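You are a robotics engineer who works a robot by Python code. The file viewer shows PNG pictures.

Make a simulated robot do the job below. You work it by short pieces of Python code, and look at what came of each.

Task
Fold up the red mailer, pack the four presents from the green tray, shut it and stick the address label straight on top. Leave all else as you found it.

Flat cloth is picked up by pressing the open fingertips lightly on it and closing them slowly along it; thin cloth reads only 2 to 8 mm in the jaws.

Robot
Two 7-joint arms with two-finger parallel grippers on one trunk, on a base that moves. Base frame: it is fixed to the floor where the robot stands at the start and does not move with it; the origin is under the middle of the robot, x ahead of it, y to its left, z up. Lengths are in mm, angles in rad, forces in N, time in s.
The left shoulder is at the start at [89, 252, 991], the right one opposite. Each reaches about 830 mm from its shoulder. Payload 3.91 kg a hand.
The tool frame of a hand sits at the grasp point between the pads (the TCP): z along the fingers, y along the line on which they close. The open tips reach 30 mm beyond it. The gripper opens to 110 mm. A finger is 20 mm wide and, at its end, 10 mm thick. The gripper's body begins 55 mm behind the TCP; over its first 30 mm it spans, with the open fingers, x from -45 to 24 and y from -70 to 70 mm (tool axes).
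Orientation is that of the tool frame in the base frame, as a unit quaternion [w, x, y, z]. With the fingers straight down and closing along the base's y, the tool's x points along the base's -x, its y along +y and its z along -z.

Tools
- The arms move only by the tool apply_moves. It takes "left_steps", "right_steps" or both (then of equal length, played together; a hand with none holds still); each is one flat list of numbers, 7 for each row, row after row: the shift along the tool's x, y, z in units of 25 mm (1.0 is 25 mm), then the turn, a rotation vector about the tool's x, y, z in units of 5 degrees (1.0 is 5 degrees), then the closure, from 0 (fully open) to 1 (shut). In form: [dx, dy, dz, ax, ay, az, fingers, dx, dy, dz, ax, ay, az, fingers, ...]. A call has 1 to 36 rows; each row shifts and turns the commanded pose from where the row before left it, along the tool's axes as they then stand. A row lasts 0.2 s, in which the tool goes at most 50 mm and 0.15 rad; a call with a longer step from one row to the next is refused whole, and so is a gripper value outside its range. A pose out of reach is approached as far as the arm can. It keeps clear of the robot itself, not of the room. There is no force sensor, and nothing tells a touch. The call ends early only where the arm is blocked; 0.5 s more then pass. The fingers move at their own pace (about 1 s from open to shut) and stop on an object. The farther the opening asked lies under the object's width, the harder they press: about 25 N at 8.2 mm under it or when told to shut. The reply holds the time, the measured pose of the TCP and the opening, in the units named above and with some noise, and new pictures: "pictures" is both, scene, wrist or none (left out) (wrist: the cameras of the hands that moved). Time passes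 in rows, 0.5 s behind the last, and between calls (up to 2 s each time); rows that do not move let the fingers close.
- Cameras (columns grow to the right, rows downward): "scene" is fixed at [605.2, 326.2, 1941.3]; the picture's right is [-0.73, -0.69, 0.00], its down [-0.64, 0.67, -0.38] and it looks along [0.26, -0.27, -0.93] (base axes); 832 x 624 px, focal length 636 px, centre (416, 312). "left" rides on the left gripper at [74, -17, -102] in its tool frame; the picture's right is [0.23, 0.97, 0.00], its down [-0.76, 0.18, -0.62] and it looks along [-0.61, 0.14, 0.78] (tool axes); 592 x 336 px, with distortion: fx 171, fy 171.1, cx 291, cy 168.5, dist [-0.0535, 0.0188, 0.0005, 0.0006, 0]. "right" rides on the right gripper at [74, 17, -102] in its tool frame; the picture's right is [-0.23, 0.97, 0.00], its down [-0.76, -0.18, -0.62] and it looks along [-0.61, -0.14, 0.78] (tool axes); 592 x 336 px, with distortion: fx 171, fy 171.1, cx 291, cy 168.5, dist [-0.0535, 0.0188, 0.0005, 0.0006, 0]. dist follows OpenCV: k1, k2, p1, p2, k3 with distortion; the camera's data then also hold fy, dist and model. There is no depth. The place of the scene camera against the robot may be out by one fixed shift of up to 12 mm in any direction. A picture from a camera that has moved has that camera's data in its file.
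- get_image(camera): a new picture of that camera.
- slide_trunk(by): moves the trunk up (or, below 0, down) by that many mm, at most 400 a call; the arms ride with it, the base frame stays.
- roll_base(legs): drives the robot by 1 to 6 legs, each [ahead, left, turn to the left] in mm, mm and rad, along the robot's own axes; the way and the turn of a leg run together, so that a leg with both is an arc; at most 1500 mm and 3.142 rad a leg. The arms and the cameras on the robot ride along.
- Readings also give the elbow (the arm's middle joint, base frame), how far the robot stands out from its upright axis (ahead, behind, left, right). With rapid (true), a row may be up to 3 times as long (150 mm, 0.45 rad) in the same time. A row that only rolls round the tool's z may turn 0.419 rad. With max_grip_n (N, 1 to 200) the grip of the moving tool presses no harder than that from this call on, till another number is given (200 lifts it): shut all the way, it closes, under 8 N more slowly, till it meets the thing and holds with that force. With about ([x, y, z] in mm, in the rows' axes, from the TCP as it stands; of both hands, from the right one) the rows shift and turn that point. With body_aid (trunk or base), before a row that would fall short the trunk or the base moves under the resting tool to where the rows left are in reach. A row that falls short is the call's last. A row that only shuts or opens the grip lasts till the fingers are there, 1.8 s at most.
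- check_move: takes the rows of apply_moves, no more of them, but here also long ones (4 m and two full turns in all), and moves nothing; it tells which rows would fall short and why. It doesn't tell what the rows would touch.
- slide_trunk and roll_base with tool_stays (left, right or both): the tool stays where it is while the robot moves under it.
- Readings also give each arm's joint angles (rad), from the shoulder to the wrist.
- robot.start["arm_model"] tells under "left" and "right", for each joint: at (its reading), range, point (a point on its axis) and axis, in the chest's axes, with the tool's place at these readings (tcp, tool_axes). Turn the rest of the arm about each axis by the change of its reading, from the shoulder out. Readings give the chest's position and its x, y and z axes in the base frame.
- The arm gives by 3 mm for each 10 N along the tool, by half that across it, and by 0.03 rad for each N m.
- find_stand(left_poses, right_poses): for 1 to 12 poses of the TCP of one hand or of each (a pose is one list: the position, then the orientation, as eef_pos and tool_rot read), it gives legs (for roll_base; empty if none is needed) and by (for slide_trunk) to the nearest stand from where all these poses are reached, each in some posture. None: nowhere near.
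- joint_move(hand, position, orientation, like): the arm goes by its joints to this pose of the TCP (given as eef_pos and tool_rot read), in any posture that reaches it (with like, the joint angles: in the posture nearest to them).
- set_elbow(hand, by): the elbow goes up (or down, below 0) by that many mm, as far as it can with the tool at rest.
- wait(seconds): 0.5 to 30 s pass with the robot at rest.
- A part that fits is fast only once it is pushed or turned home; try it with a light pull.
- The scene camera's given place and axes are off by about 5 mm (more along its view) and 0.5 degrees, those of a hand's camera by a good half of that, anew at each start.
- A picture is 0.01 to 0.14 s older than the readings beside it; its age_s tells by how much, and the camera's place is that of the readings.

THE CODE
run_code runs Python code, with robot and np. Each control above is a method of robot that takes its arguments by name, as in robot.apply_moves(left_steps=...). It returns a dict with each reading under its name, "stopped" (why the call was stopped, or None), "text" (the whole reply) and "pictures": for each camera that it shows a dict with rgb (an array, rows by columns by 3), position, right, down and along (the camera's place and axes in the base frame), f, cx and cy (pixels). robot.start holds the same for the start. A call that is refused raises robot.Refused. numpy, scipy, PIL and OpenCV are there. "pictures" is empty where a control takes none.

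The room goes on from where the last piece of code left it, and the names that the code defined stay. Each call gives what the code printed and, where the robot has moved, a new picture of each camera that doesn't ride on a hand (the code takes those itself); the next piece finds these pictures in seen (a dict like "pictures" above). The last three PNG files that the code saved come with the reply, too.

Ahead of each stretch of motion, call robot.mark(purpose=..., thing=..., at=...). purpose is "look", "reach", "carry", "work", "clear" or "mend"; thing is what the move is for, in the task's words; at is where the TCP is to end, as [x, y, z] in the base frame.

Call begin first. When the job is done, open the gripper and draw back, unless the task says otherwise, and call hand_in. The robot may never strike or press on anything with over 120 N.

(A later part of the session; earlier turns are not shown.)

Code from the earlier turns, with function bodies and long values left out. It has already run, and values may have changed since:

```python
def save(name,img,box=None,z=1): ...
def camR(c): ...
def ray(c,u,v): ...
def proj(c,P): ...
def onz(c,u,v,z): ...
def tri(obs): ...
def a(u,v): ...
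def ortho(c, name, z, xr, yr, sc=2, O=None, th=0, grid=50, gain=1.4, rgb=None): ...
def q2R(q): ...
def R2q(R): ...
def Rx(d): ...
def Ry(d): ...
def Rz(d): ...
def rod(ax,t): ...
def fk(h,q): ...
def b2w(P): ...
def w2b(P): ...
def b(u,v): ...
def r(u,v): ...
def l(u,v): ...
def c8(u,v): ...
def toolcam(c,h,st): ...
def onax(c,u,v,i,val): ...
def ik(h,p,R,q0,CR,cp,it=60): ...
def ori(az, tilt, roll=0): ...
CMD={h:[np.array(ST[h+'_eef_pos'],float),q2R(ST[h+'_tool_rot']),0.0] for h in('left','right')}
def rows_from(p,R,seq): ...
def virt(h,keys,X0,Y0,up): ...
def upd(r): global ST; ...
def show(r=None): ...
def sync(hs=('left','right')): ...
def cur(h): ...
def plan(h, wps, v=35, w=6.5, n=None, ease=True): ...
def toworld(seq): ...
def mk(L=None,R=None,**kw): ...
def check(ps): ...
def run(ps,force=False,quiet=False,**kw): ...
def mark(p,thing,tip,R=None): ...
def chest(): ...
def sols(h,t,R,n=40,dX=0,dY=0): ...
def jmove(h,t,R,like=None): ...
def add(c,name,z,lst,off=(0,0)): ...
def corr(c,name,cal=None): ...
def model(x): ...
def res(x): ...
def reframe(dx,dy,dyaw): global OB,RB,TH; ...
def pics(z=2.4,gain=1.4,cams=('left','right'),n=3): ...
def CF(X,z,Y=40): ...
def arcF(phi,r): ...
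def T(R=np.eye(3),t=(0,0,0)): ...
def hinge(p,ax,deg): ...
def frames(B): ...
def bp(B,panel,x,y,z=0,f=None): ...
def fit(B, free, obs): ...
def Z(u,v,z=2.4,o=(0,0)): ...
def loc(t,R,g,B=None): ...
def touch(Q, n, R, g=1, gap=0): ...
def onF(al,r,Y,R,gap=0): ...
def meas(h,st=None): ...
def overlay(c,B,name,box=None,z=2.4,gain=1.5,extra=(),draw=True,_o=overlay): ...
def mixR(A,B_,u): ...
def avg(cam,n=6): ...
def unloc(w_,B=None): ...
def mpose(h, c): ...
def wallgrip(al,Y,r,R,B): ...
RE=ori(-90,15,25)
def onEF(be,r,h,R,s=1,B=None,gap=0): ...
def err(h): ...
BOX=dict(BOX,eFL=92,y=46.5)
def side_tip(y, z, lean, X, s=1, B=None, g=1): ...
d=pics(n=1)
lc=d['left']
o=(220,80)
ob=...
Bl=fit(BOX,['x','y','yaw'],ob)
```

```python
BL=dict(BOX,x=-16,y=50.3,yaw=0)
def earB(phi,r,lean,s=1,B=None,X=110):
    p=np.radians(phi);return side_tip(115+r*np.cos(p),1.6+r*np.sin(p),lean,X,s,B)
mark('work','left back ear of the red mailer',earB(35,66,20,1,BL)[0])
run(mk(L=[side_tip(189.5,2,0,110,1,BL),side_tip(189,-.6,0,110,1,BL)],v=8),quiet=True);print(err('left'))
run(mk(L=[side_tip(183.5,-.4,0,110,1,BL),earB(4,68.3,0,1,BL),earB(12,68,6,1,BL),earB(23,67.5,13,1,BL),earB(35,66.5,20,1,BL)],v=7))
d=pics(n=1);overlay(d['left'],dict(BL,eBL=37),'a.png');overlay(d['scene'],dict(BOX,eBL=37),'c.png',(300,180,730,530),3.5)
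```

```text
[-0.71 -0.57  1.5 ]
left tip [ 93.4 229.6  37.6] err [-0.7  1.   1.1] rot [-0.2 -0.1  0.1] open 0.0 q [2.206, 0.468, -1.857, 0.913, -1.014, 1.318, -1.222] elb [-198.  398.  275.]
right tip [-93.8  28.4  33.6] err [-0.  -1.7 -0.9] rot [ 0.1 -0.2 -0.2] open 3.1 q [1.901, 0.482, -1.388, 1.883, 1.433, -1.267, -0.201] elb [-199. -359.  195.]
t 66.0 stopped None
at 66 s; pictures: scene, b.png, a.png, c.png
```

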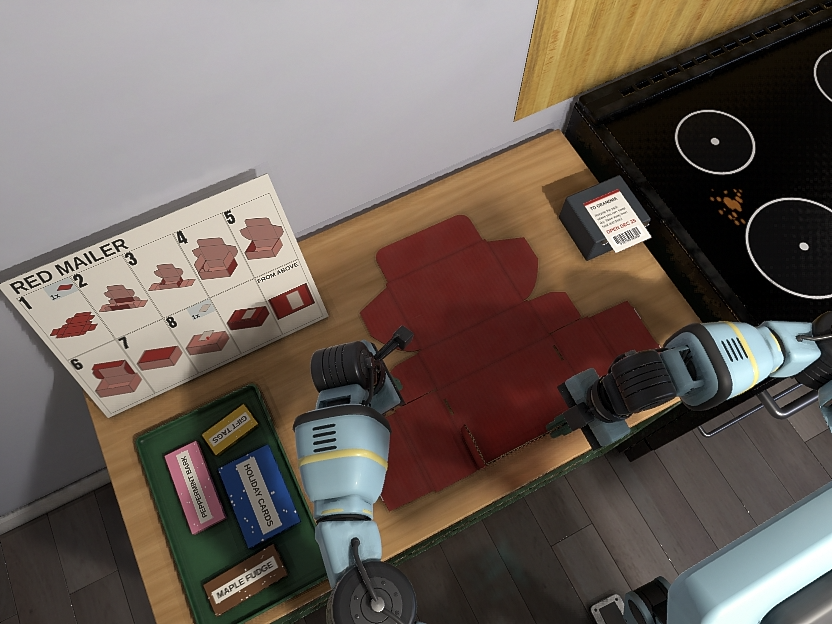

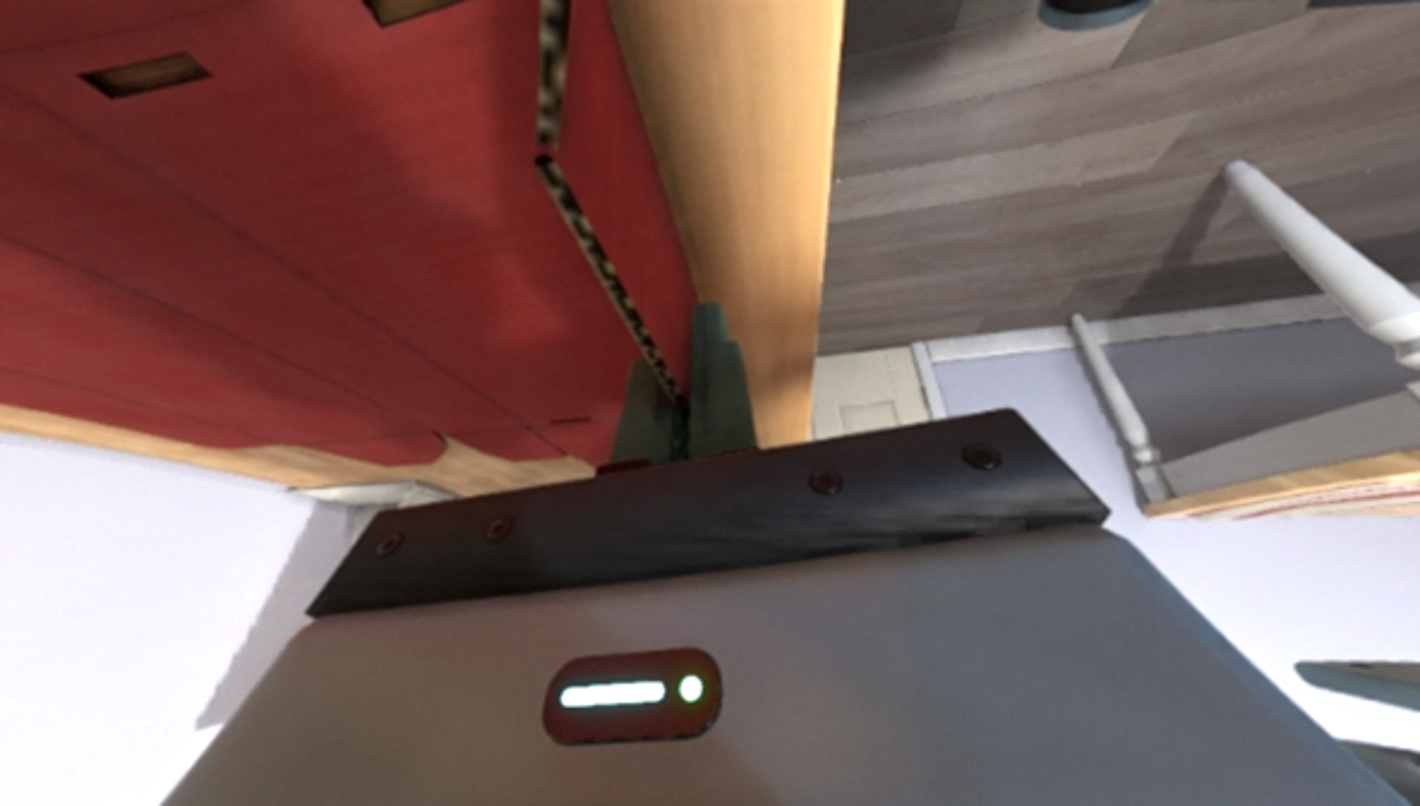

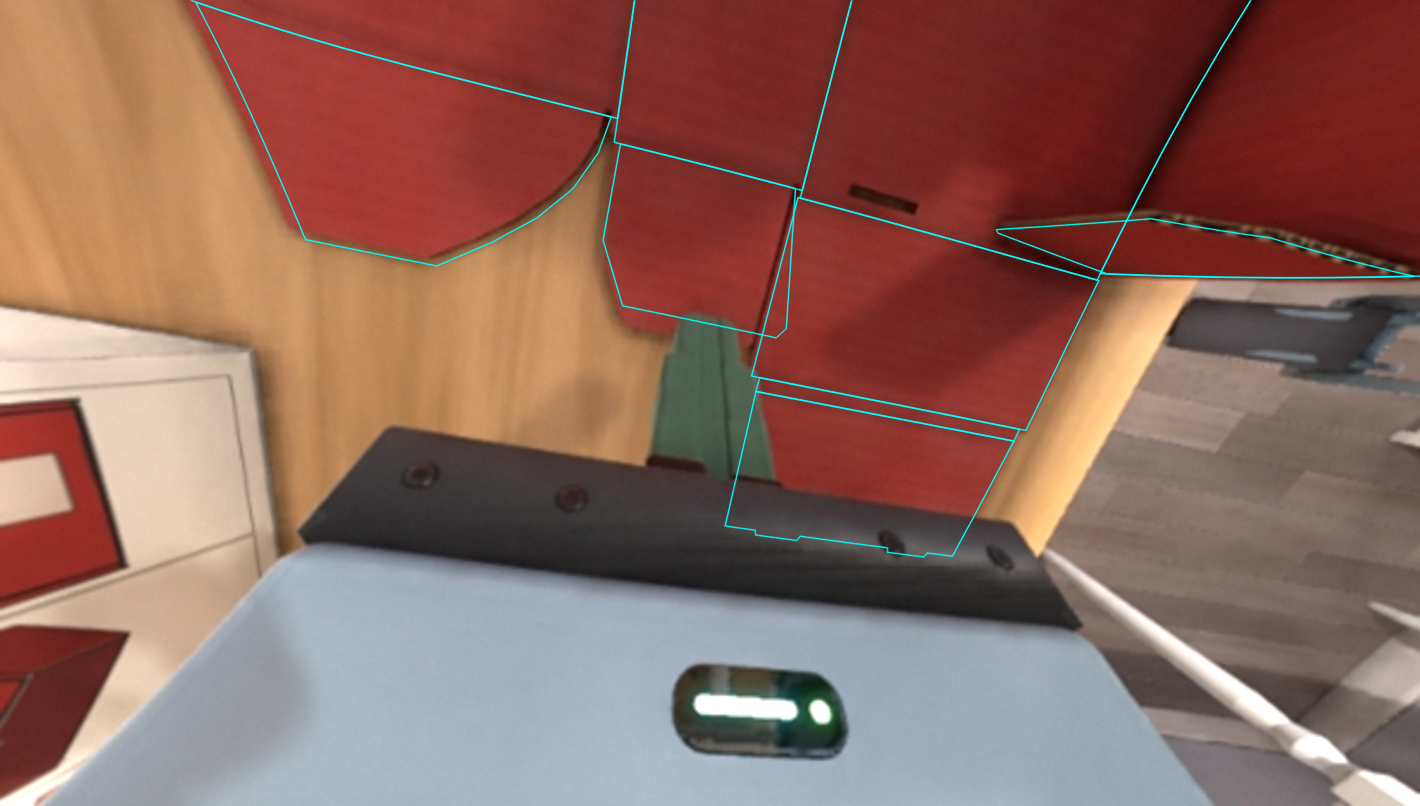

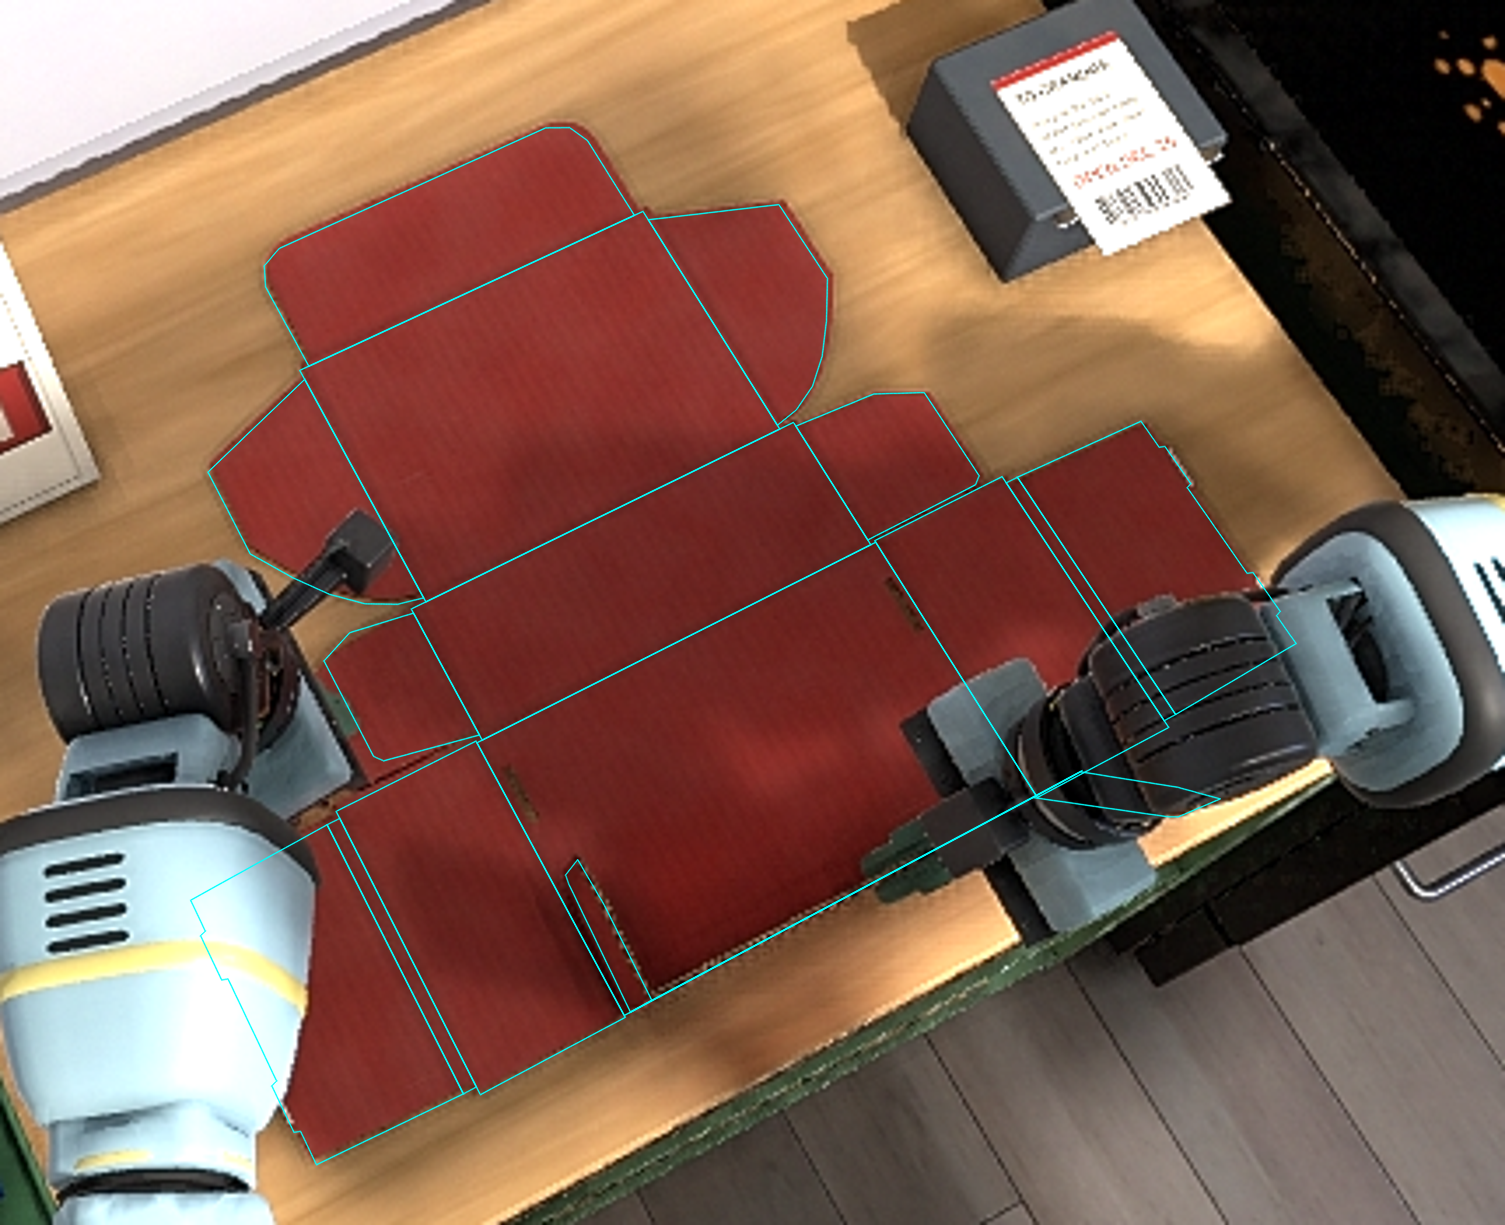

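```python
lc=d['left'];sc=d['scene']
overlay(lc,BL,'a.png',(220,30,400,170),8,1.7,draw=False)
overlay(sc,BL,'b.png',(370,320,470,430),12,2,draw=False)
ob=[(lc,'wL',(272,176,1.5),Z(301,235)),(lc,'wL',(220,176,1.5),Z(429,258)),(lc,'floor',(41,111.3,1.5),Z(883,198)),(lc,'oL',(-77,197,1.5),Z(1024,428)),(lc,'floor',(77,116.5,1.5),Z(795,188)),(lc,'eBL',(137.3,186.5,1.5),Z(622,324))]
B2=fit(dict(BL,eBL=5),['x','y','yaw','eBL'],ob)
```

```text
{'x': -14.3, 'y': 48.9, 'yaw': -0.1, 'eBL': 1.7} res [2.1 1.1 1.3 0.9 0.7 0.6]
at 66 s; pictures: a.png, b.png
```

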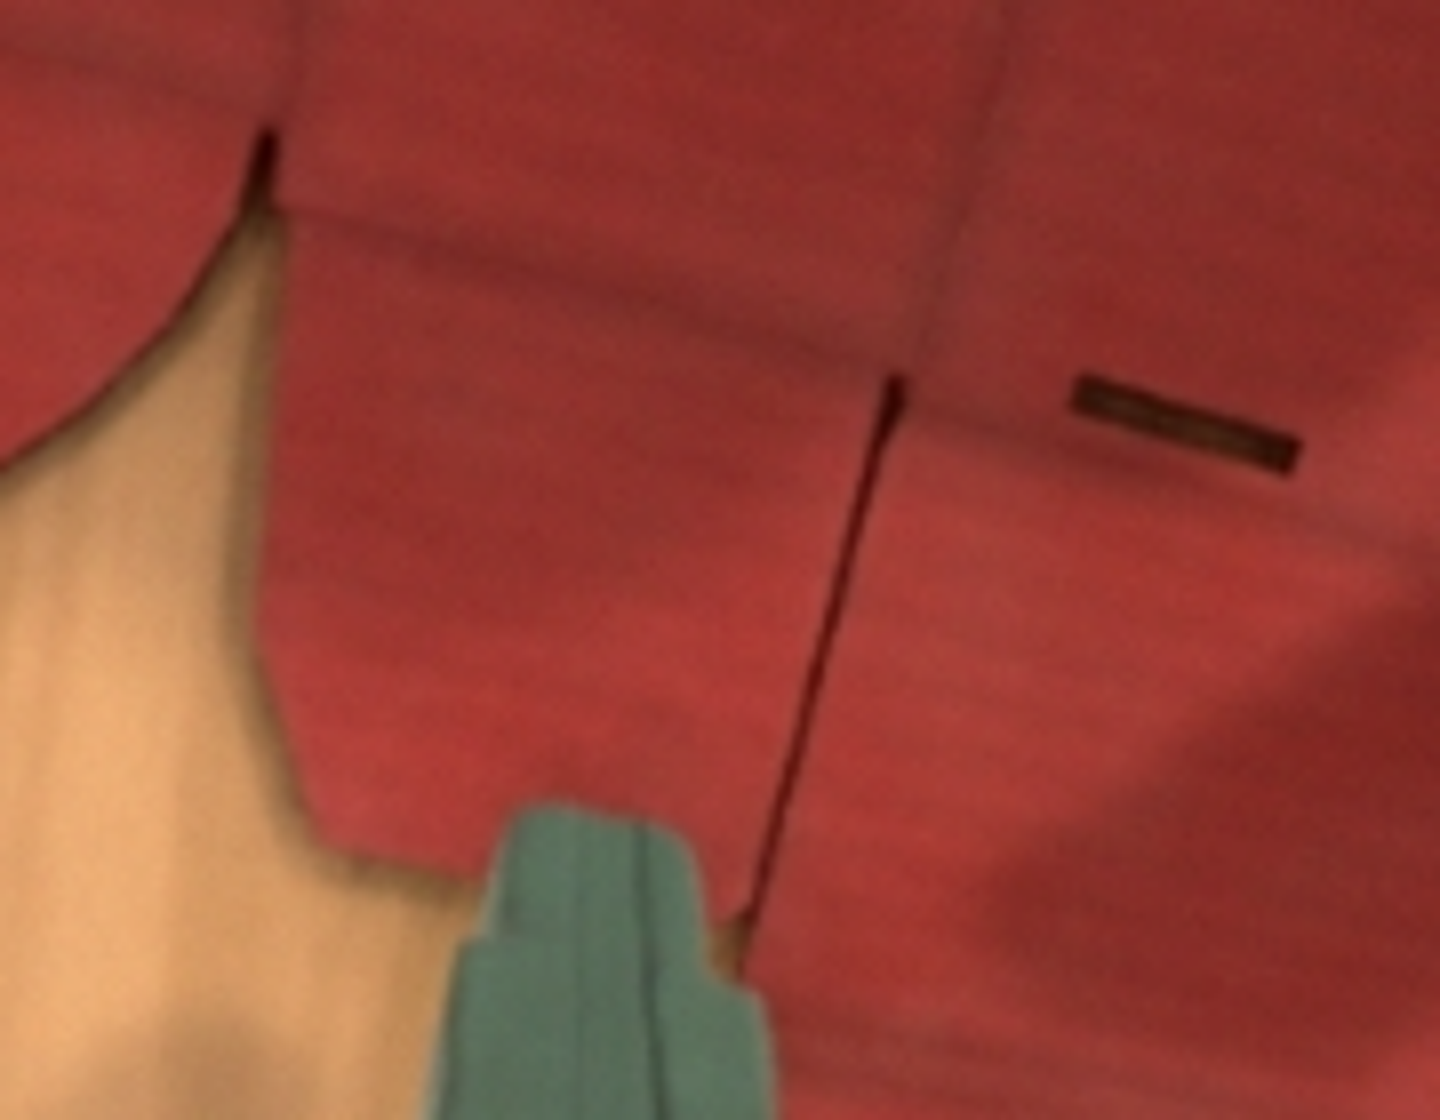

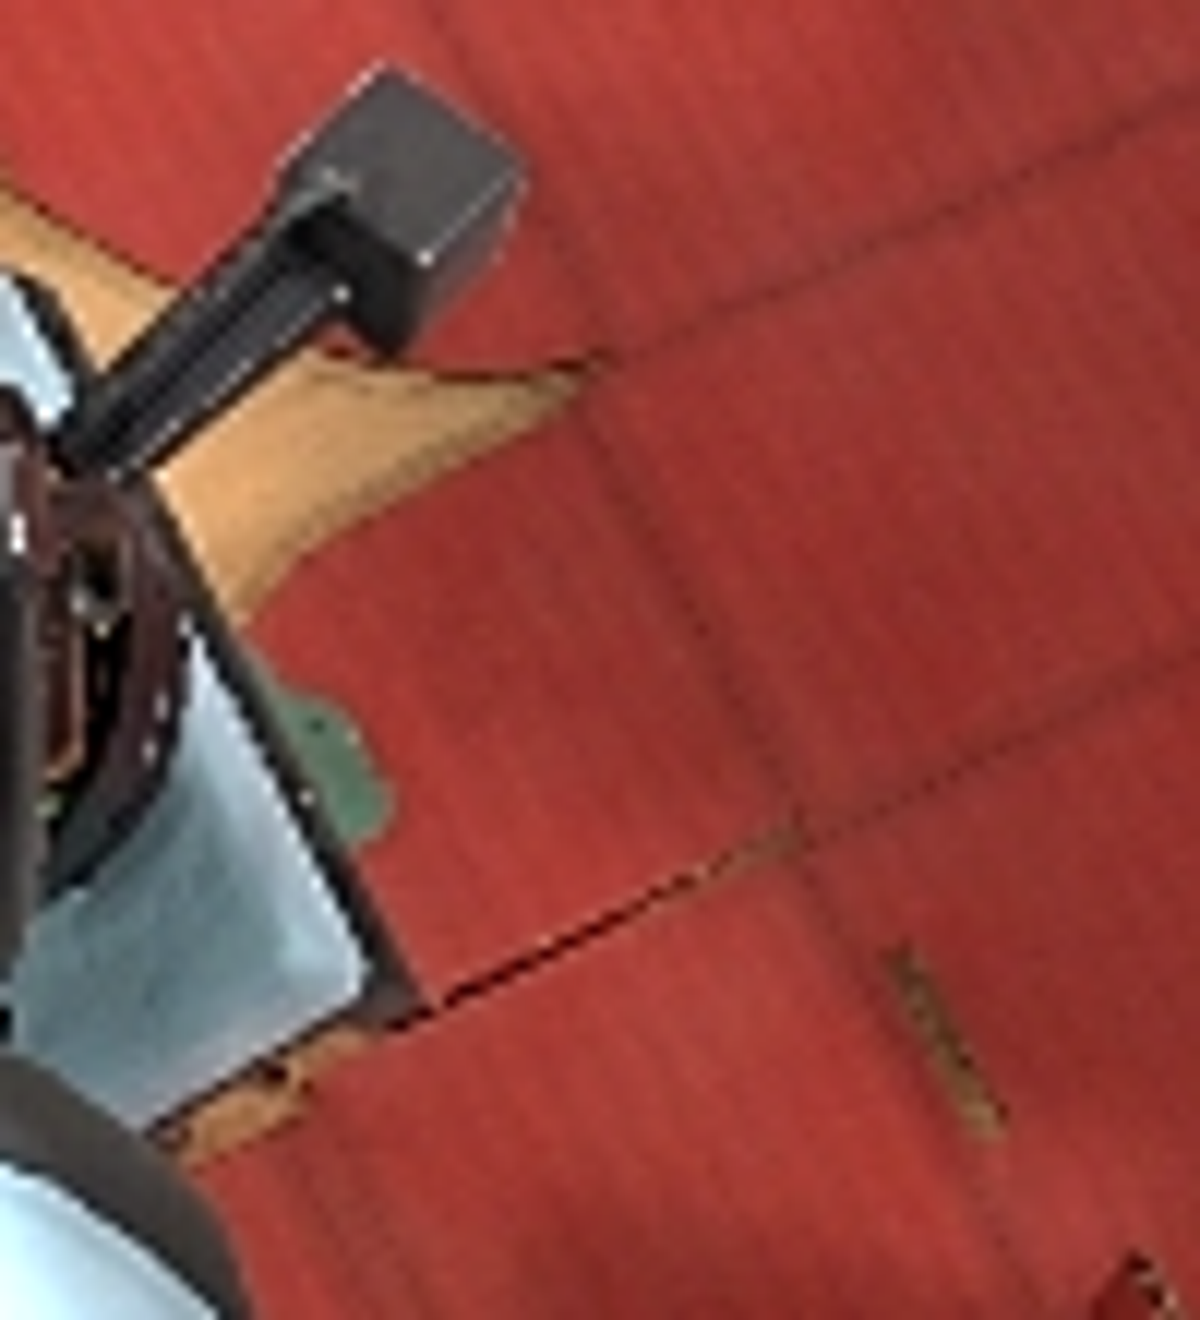

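```python
def rolled(w_,deg,s,B):
    # the held blank is tipped about its floor edge on the side away from s
    p=loc([0,-118*s,0],np.eye(3),0,B)[0];M=rod(Rz(B['yaw'])@np.array([1.,0,0]),np.radians(deg*s))
    return (p+M@(w_[0]-p),M@w_[1],w_[2])
def cat(*pss):
    out={}
    for ps in pss:
        for h,p in ps.items(): out.setdefault(h,[]).extend(p)
    return out
BL=dict(BL,x=-15,y=49);HR=cur('right')
mark('reach','left back ear of the red mailer',side_tip(198,16,45,110,1,BL)[0],ori(-90,45))
pl=plan('left',[side_tip(196,32,33,110,1,BL),side_tip(198,16,45,110,1,BL)],v=18);N=len(pl)
pr=[rolled(HR,6.5*np.clip((i+1)/N*1.6-.6,0,1),1,BOX) for i in range(N)]
run({'left':pl,'right':pr})
Bv=dict(BL,roll=6.5,z=118*np.sin(np.radians(6.5)))
d=pics(n=1);overlay(d['left'],Bv,'a.png');overlay(d['scene'],dict(Bv,y=46),'c.png',(300,180,730,530),3.5)
```

```text
left tip [ 94.3 253.3   9.4] err [-0.7 -0.4  0.1] rot [-0.2 -0.1  0.1] open 0.0 q [1.974, 0.548, -1.623, 0.698, -0.749, 1.363, -1.58] elb [-209.  421.  212.]
right tip [-94.6  25.5  47.1] err [-0.8  0.5  1.7] rot [-1.  -0.  -0.2] open 3.1 q [1.868, 0.539, -1.34, 1.916, 1.463, -1.206, -0.239] elb [-205. -374.  187.]
t 67.4 stopped None
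at 67 s; pictures: scene, b.png, a.png, c.png
```

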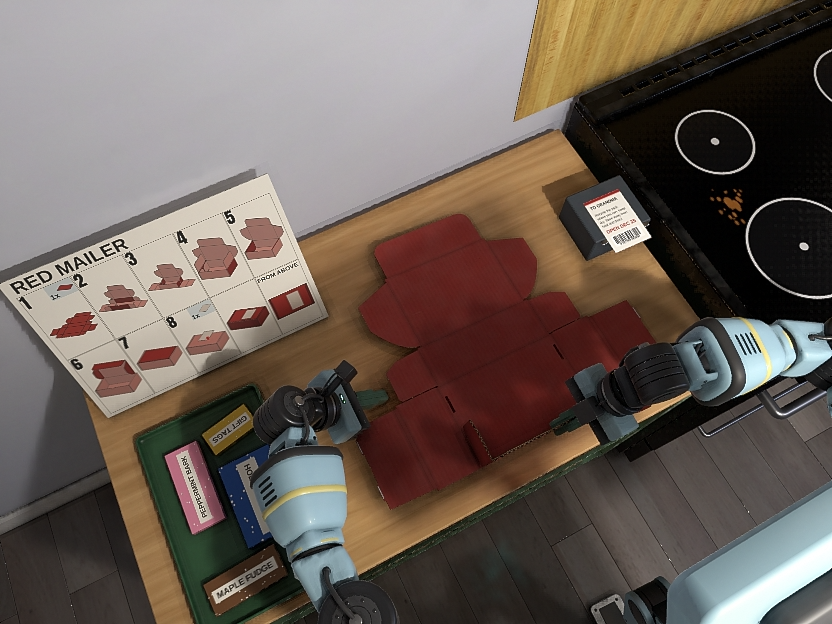

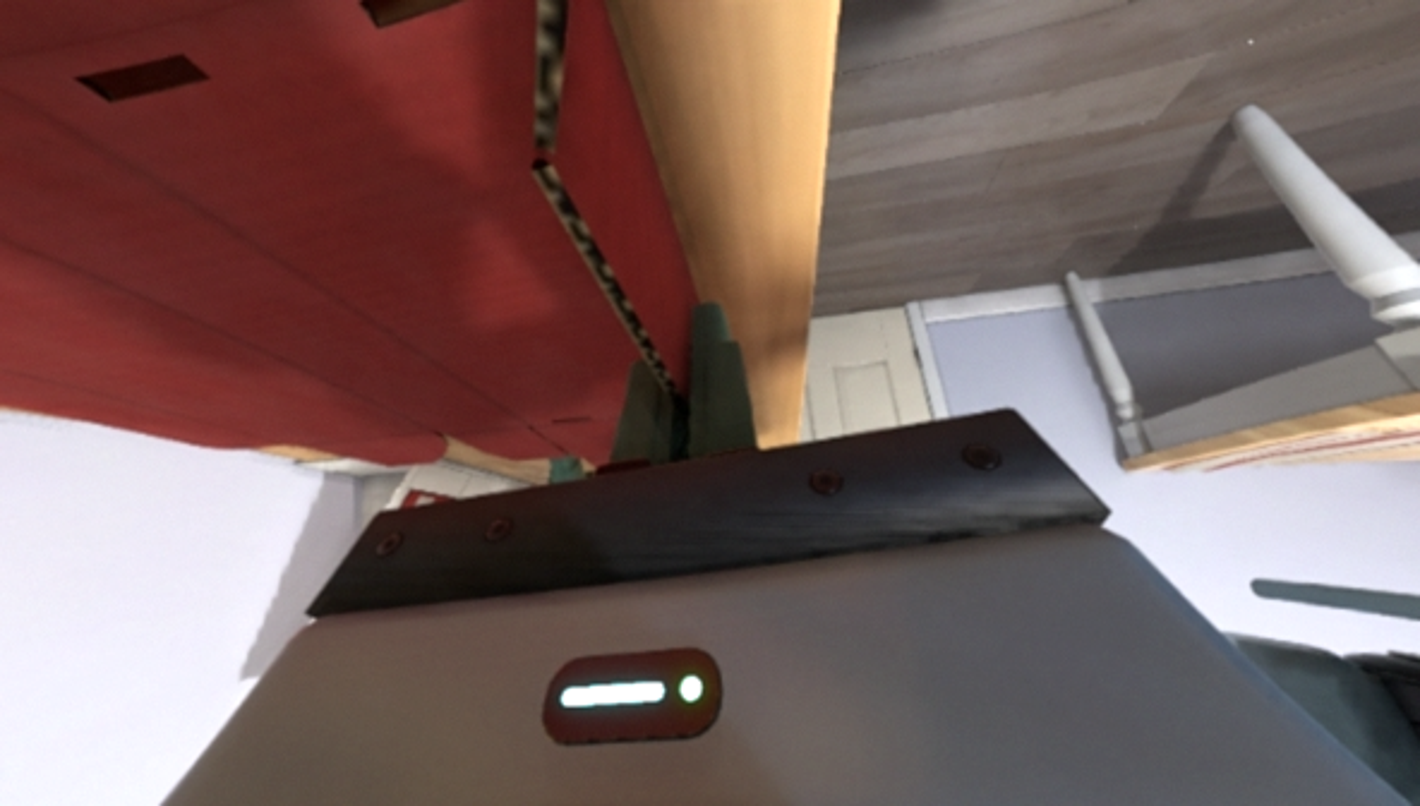

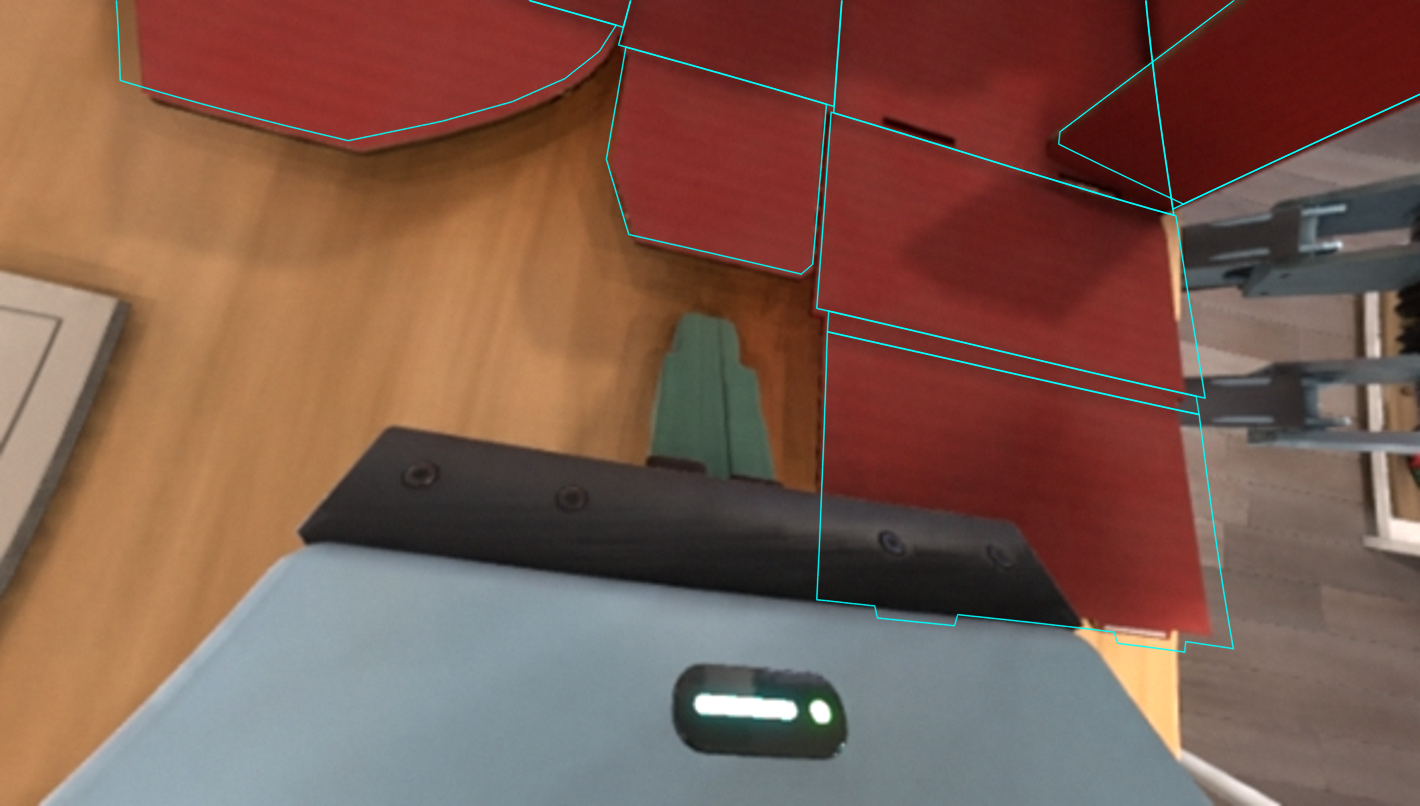

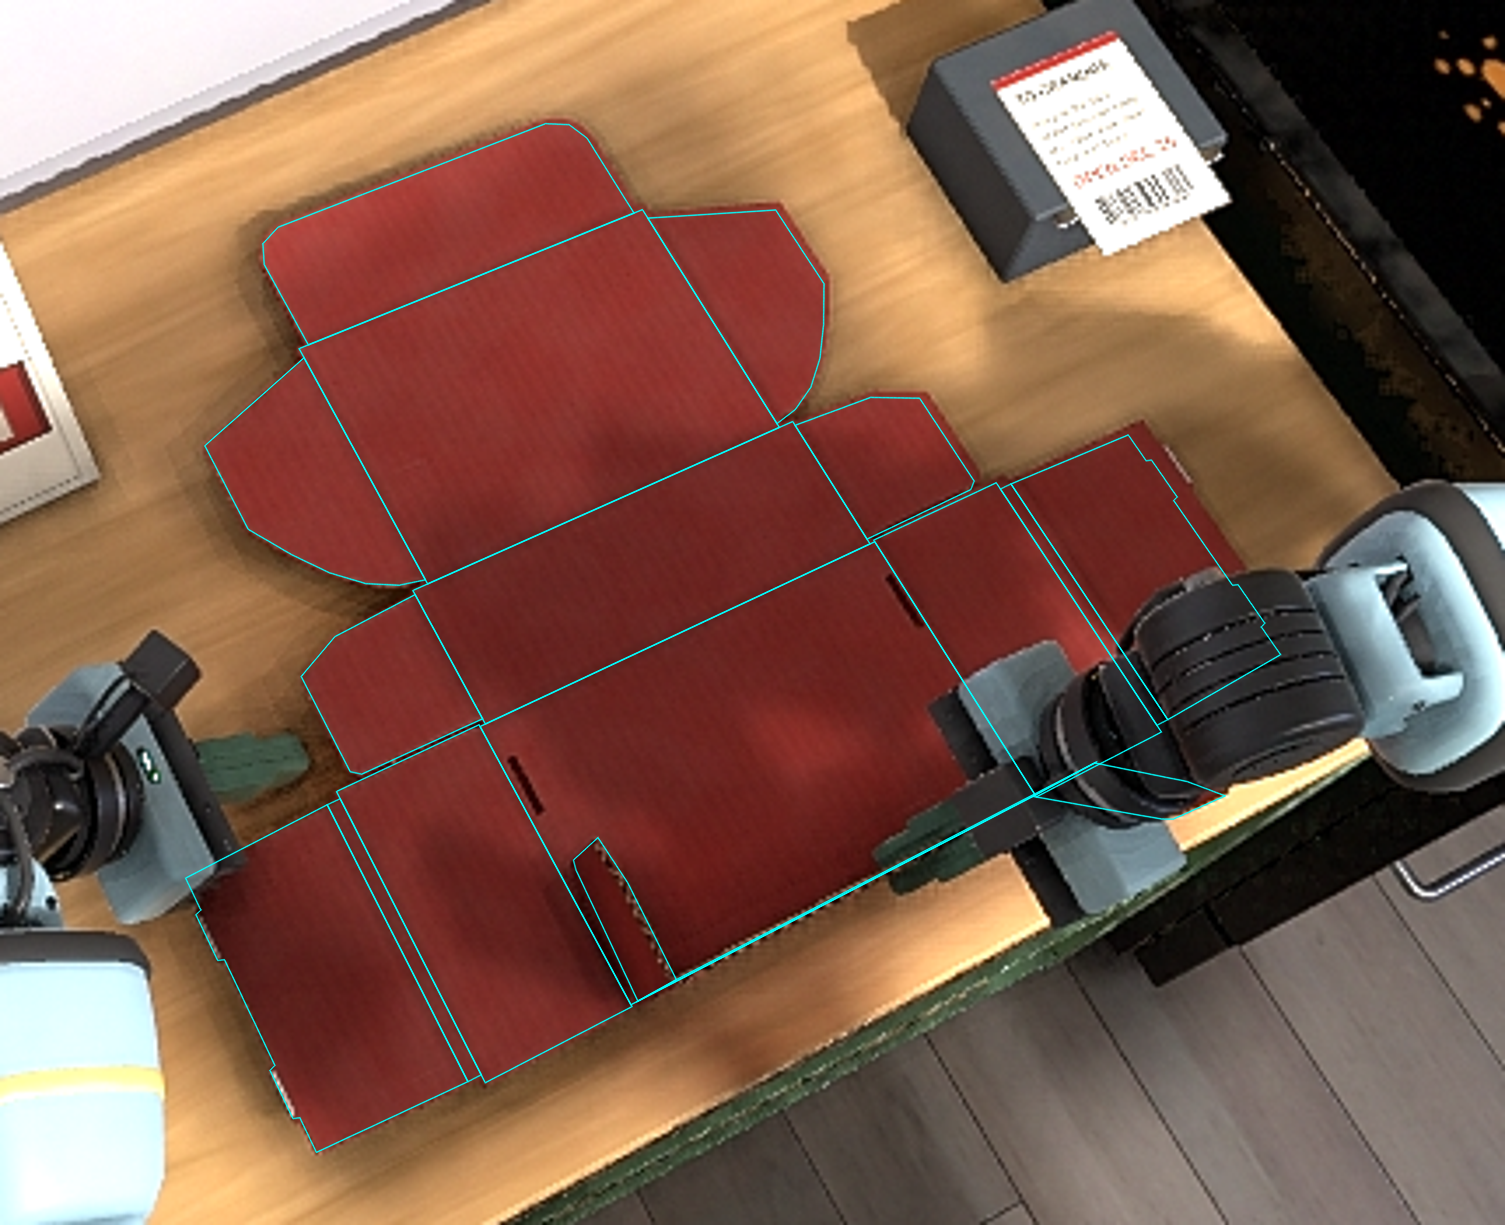

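```python
def on(B,panel,x,y,R,gap=0,g=1,**ang):
    f=frames(dict(B,**ang))[panel];Q=(f@np.array([x,y,-1.5,1]))[:3];return touch(Q,-f[:3,2],Rz(B['yaw'])@R,g,gap)
def earBpath(B,s,angs,r=57):
    n='L' if s>0 else 'R'
    return [on(B,'eB'+n,110,s*(115+r),ori(-90*s,float(np.interp(b_,[20,90,160],[45,25,8])),90*s),**{'eB'+n:b_}) for b_ in angs]
w_=earBpath(BL,1,[163]);mark('work','left back ear of the red mailer',w_[0][0],w_[0][1])
pl=plan('left',[side_tip(174,16,45,110,1,BL)],n=3,ease=False)
ps={'left':pl,'right':[cur('right')]*3}
sv=dict(left=list(CMD['left']),right=list(CMD['right']))
def assume(ps):
    for h,p in ps.items(): CMD[h]=list(toworld(p[-1:])[0])
def restore(sv):
    for h in sv: CMD[h]=list(sv[h])
assume(ps)
pl=plan('left',earBpath(BL,1,[25,40,55,70,85,100,115,130,145,155,162]),v=16);N=len(pl)
ps2={'left':pl,'right':[rolled(HR,6.5*np.clip(1-(i+1)/3,0,1),1,BOX) for i in range(N)]}
restore(sv)
run(cat(ps,ps2))
d=pics(n=1);overlay(d['left'],dict(BL,eBL=162),'a.png');overlay(d['scene'],dict(BOX,eBL=162),'c.png',(300,180,730,530),3.5)
```

```text
left tip [ 95.  112.2  22.5] err [0.1 1.7 0.3] rot [-0.4  0.2  0.1] open 0.0 q [2.244, 0.127, -1.974, 0.784, -1.066, 1.332, -1.007] elb [-174.  287.  278.]
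right tip [-93.9  30.3  34.8] err [-0.   0.2  0.2] rot [ 0.3 -0.1  0.1] open 3.1 q [1.906, 0.482, -1.372, 1.887, 1.44, -1.276, -0.204] elb [-197. -355.  192.]
t 71.1 stopped None
at 71 s; pictures: scene, b.png, a.png, c.png
```

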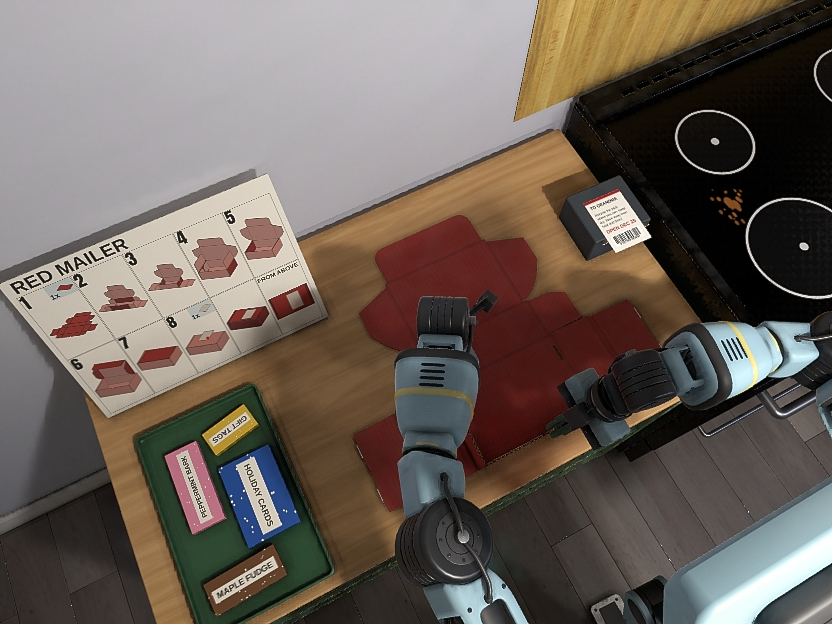

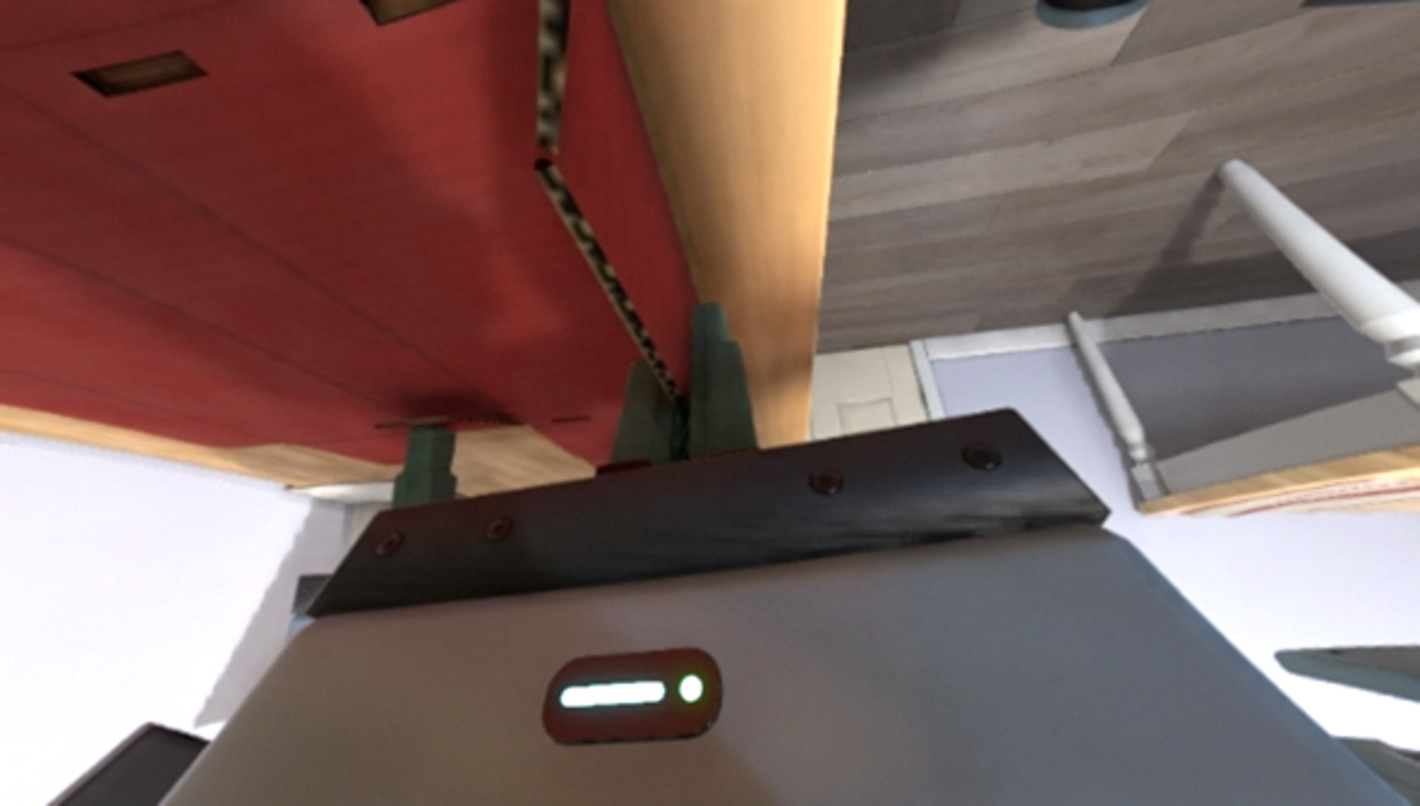

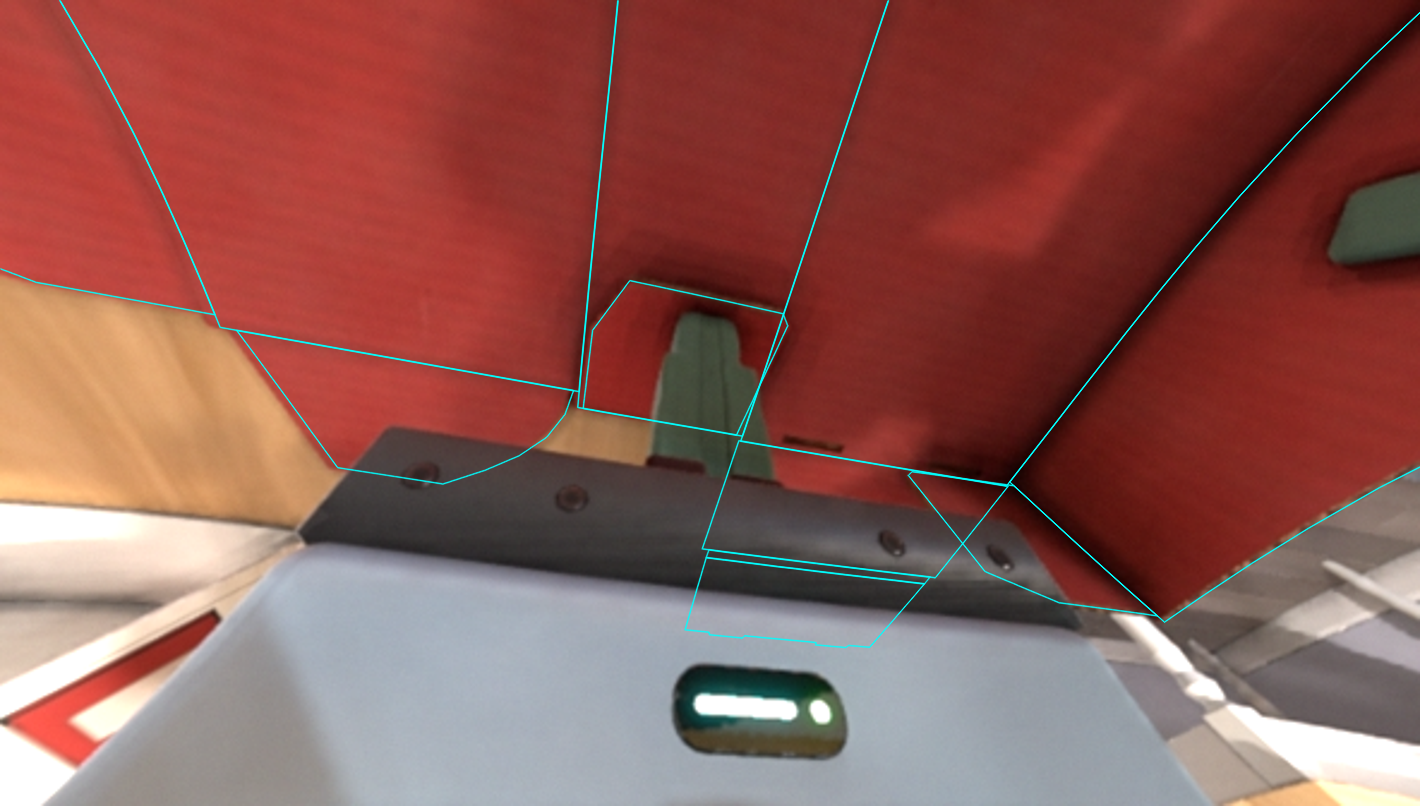

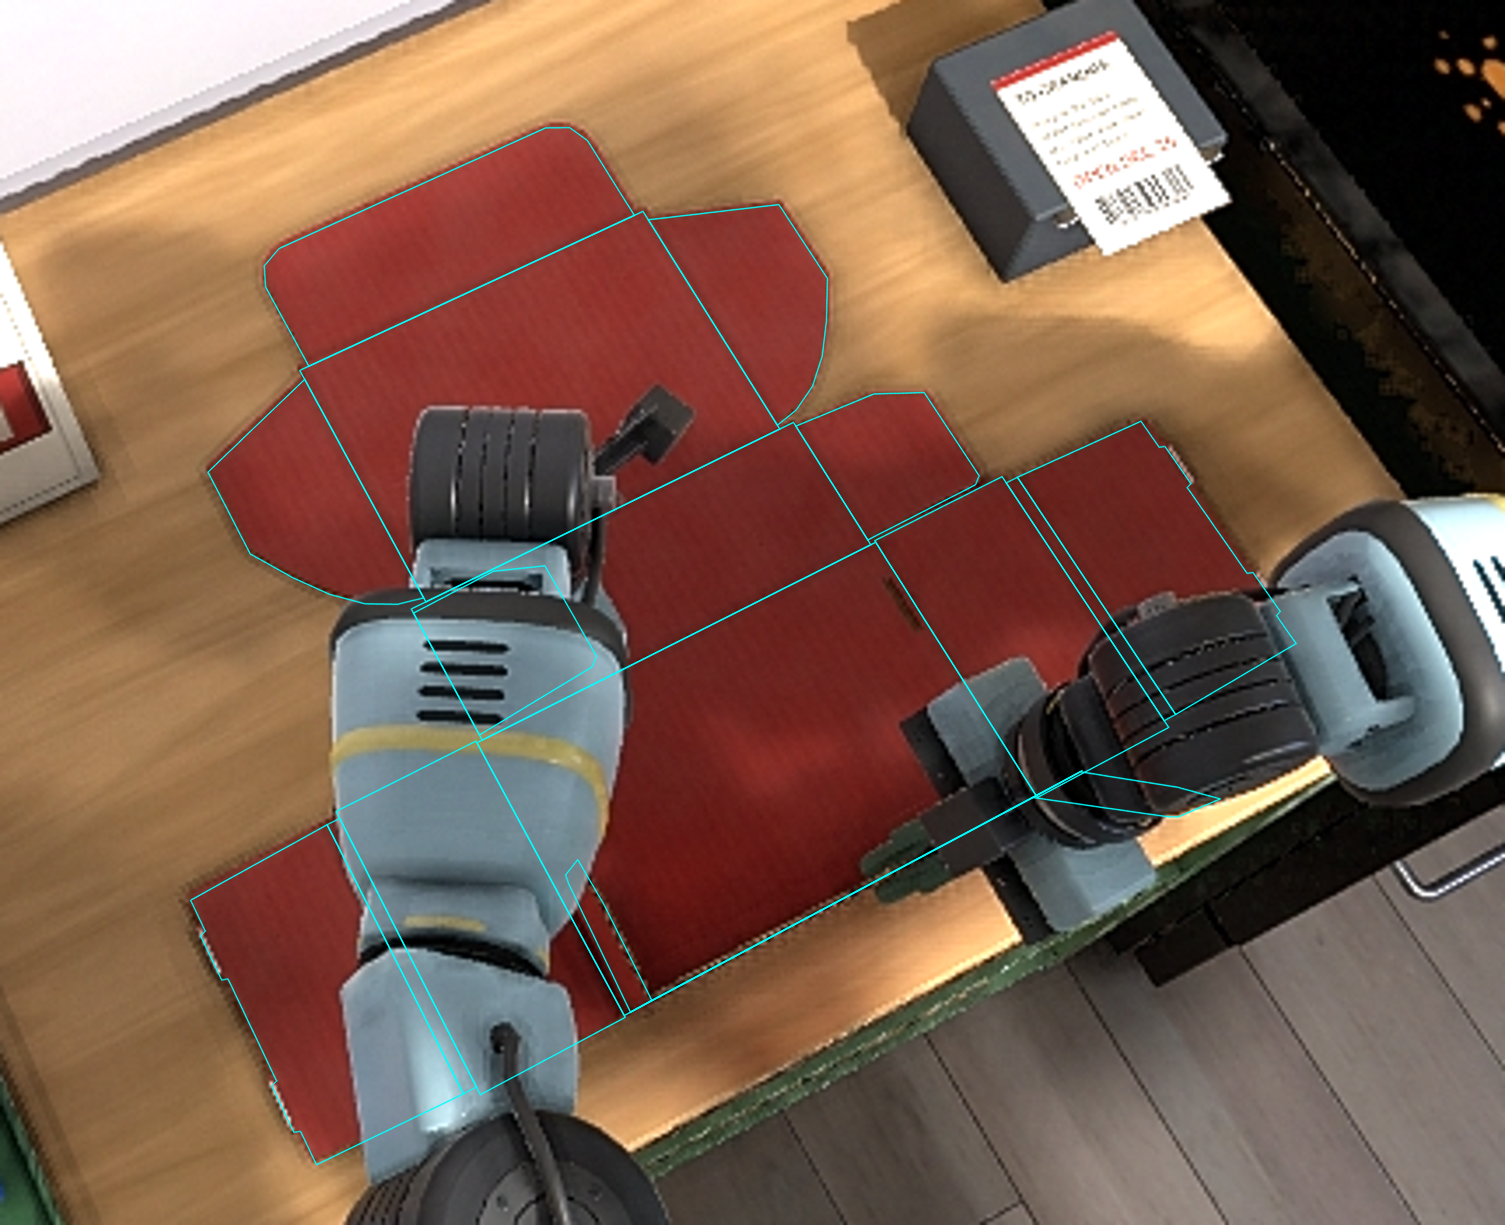

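```python
upd(robot.wait(seconds=3.5))
RWL=ori(-90,25,90);RER=ori(90,15,-25)
BOX=dict(BOX,x=-15,y=47,eBL=90,F=86)
mark('clear','left back ear of the red mailer',loc([85,150,105],RWL,1)[0],RWL)
run(mk(L=earBpath(BL,1,[145,125,105,85],59)+[side_tip(132,75,25,100,1,BL),loc([70,135,108],RWL,.8,BL)],v=32),quiet=True)
d=pics(n=1);overlay(d['left'],dict(BL,eBL=90),'a.png')
tr,Rr,_=cur('right')
mark('reach','front wall of the red mailer',wallgrip(86,28,33,RWL,BL)[0],RWL)
ps0={'right':[(tr,Rr,.65)],'left':[cur('left')]}
sv={h:list(CMD[h]) for h in CMD};assume(ps0)
ps=mk(L=[loc([0,90,112],RWL,.65,BL),loc([-76,45,105],RWL,.6,BL),wallgrip(86,30,60,RWL,BL)[:2]+(.6,),wallgrip(86,28,33,RWL,BL)[:2]+(.6,)],
      R=[(tr+[-3,-22,50],Rr,.65),(tr+[-15,-60,72],mixR(Rr,RER,.3),.8),onEF(-50,57,100,RER,-1),onEF(-50,57,45,RER,-1)],v=32)
restore(sv);run(cat(ps0,ps))
d=pics(n=1);overlay(d['right'],BOX,'b.png');overlay(d['scene'],BOX,'c.png',(330,180,760,530),3.5)
```

```text
left tip [-93.3  77.7  35.1] err [0.1 0.8 0.6] rot [-0.2  0.2  0.3] open 43.5 q [2.419, 0.6, -2.002, 1.941, -1.295, 0.817, -0.389] elb [-231.  442.  324.]
right tip [-146.9  -93.2   43.9] err [-0.5  1.   1.1] rot [-0.  -0.1  0. ] open 0.0 q [1.976, 0.777, -1.395, 2.126, 1.602, -1.44, 1.784] elb [-243. -441.  221.]
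t 82.7 stopped None
at 83 s; pictures: scene, a.png, b.png, c.png
```

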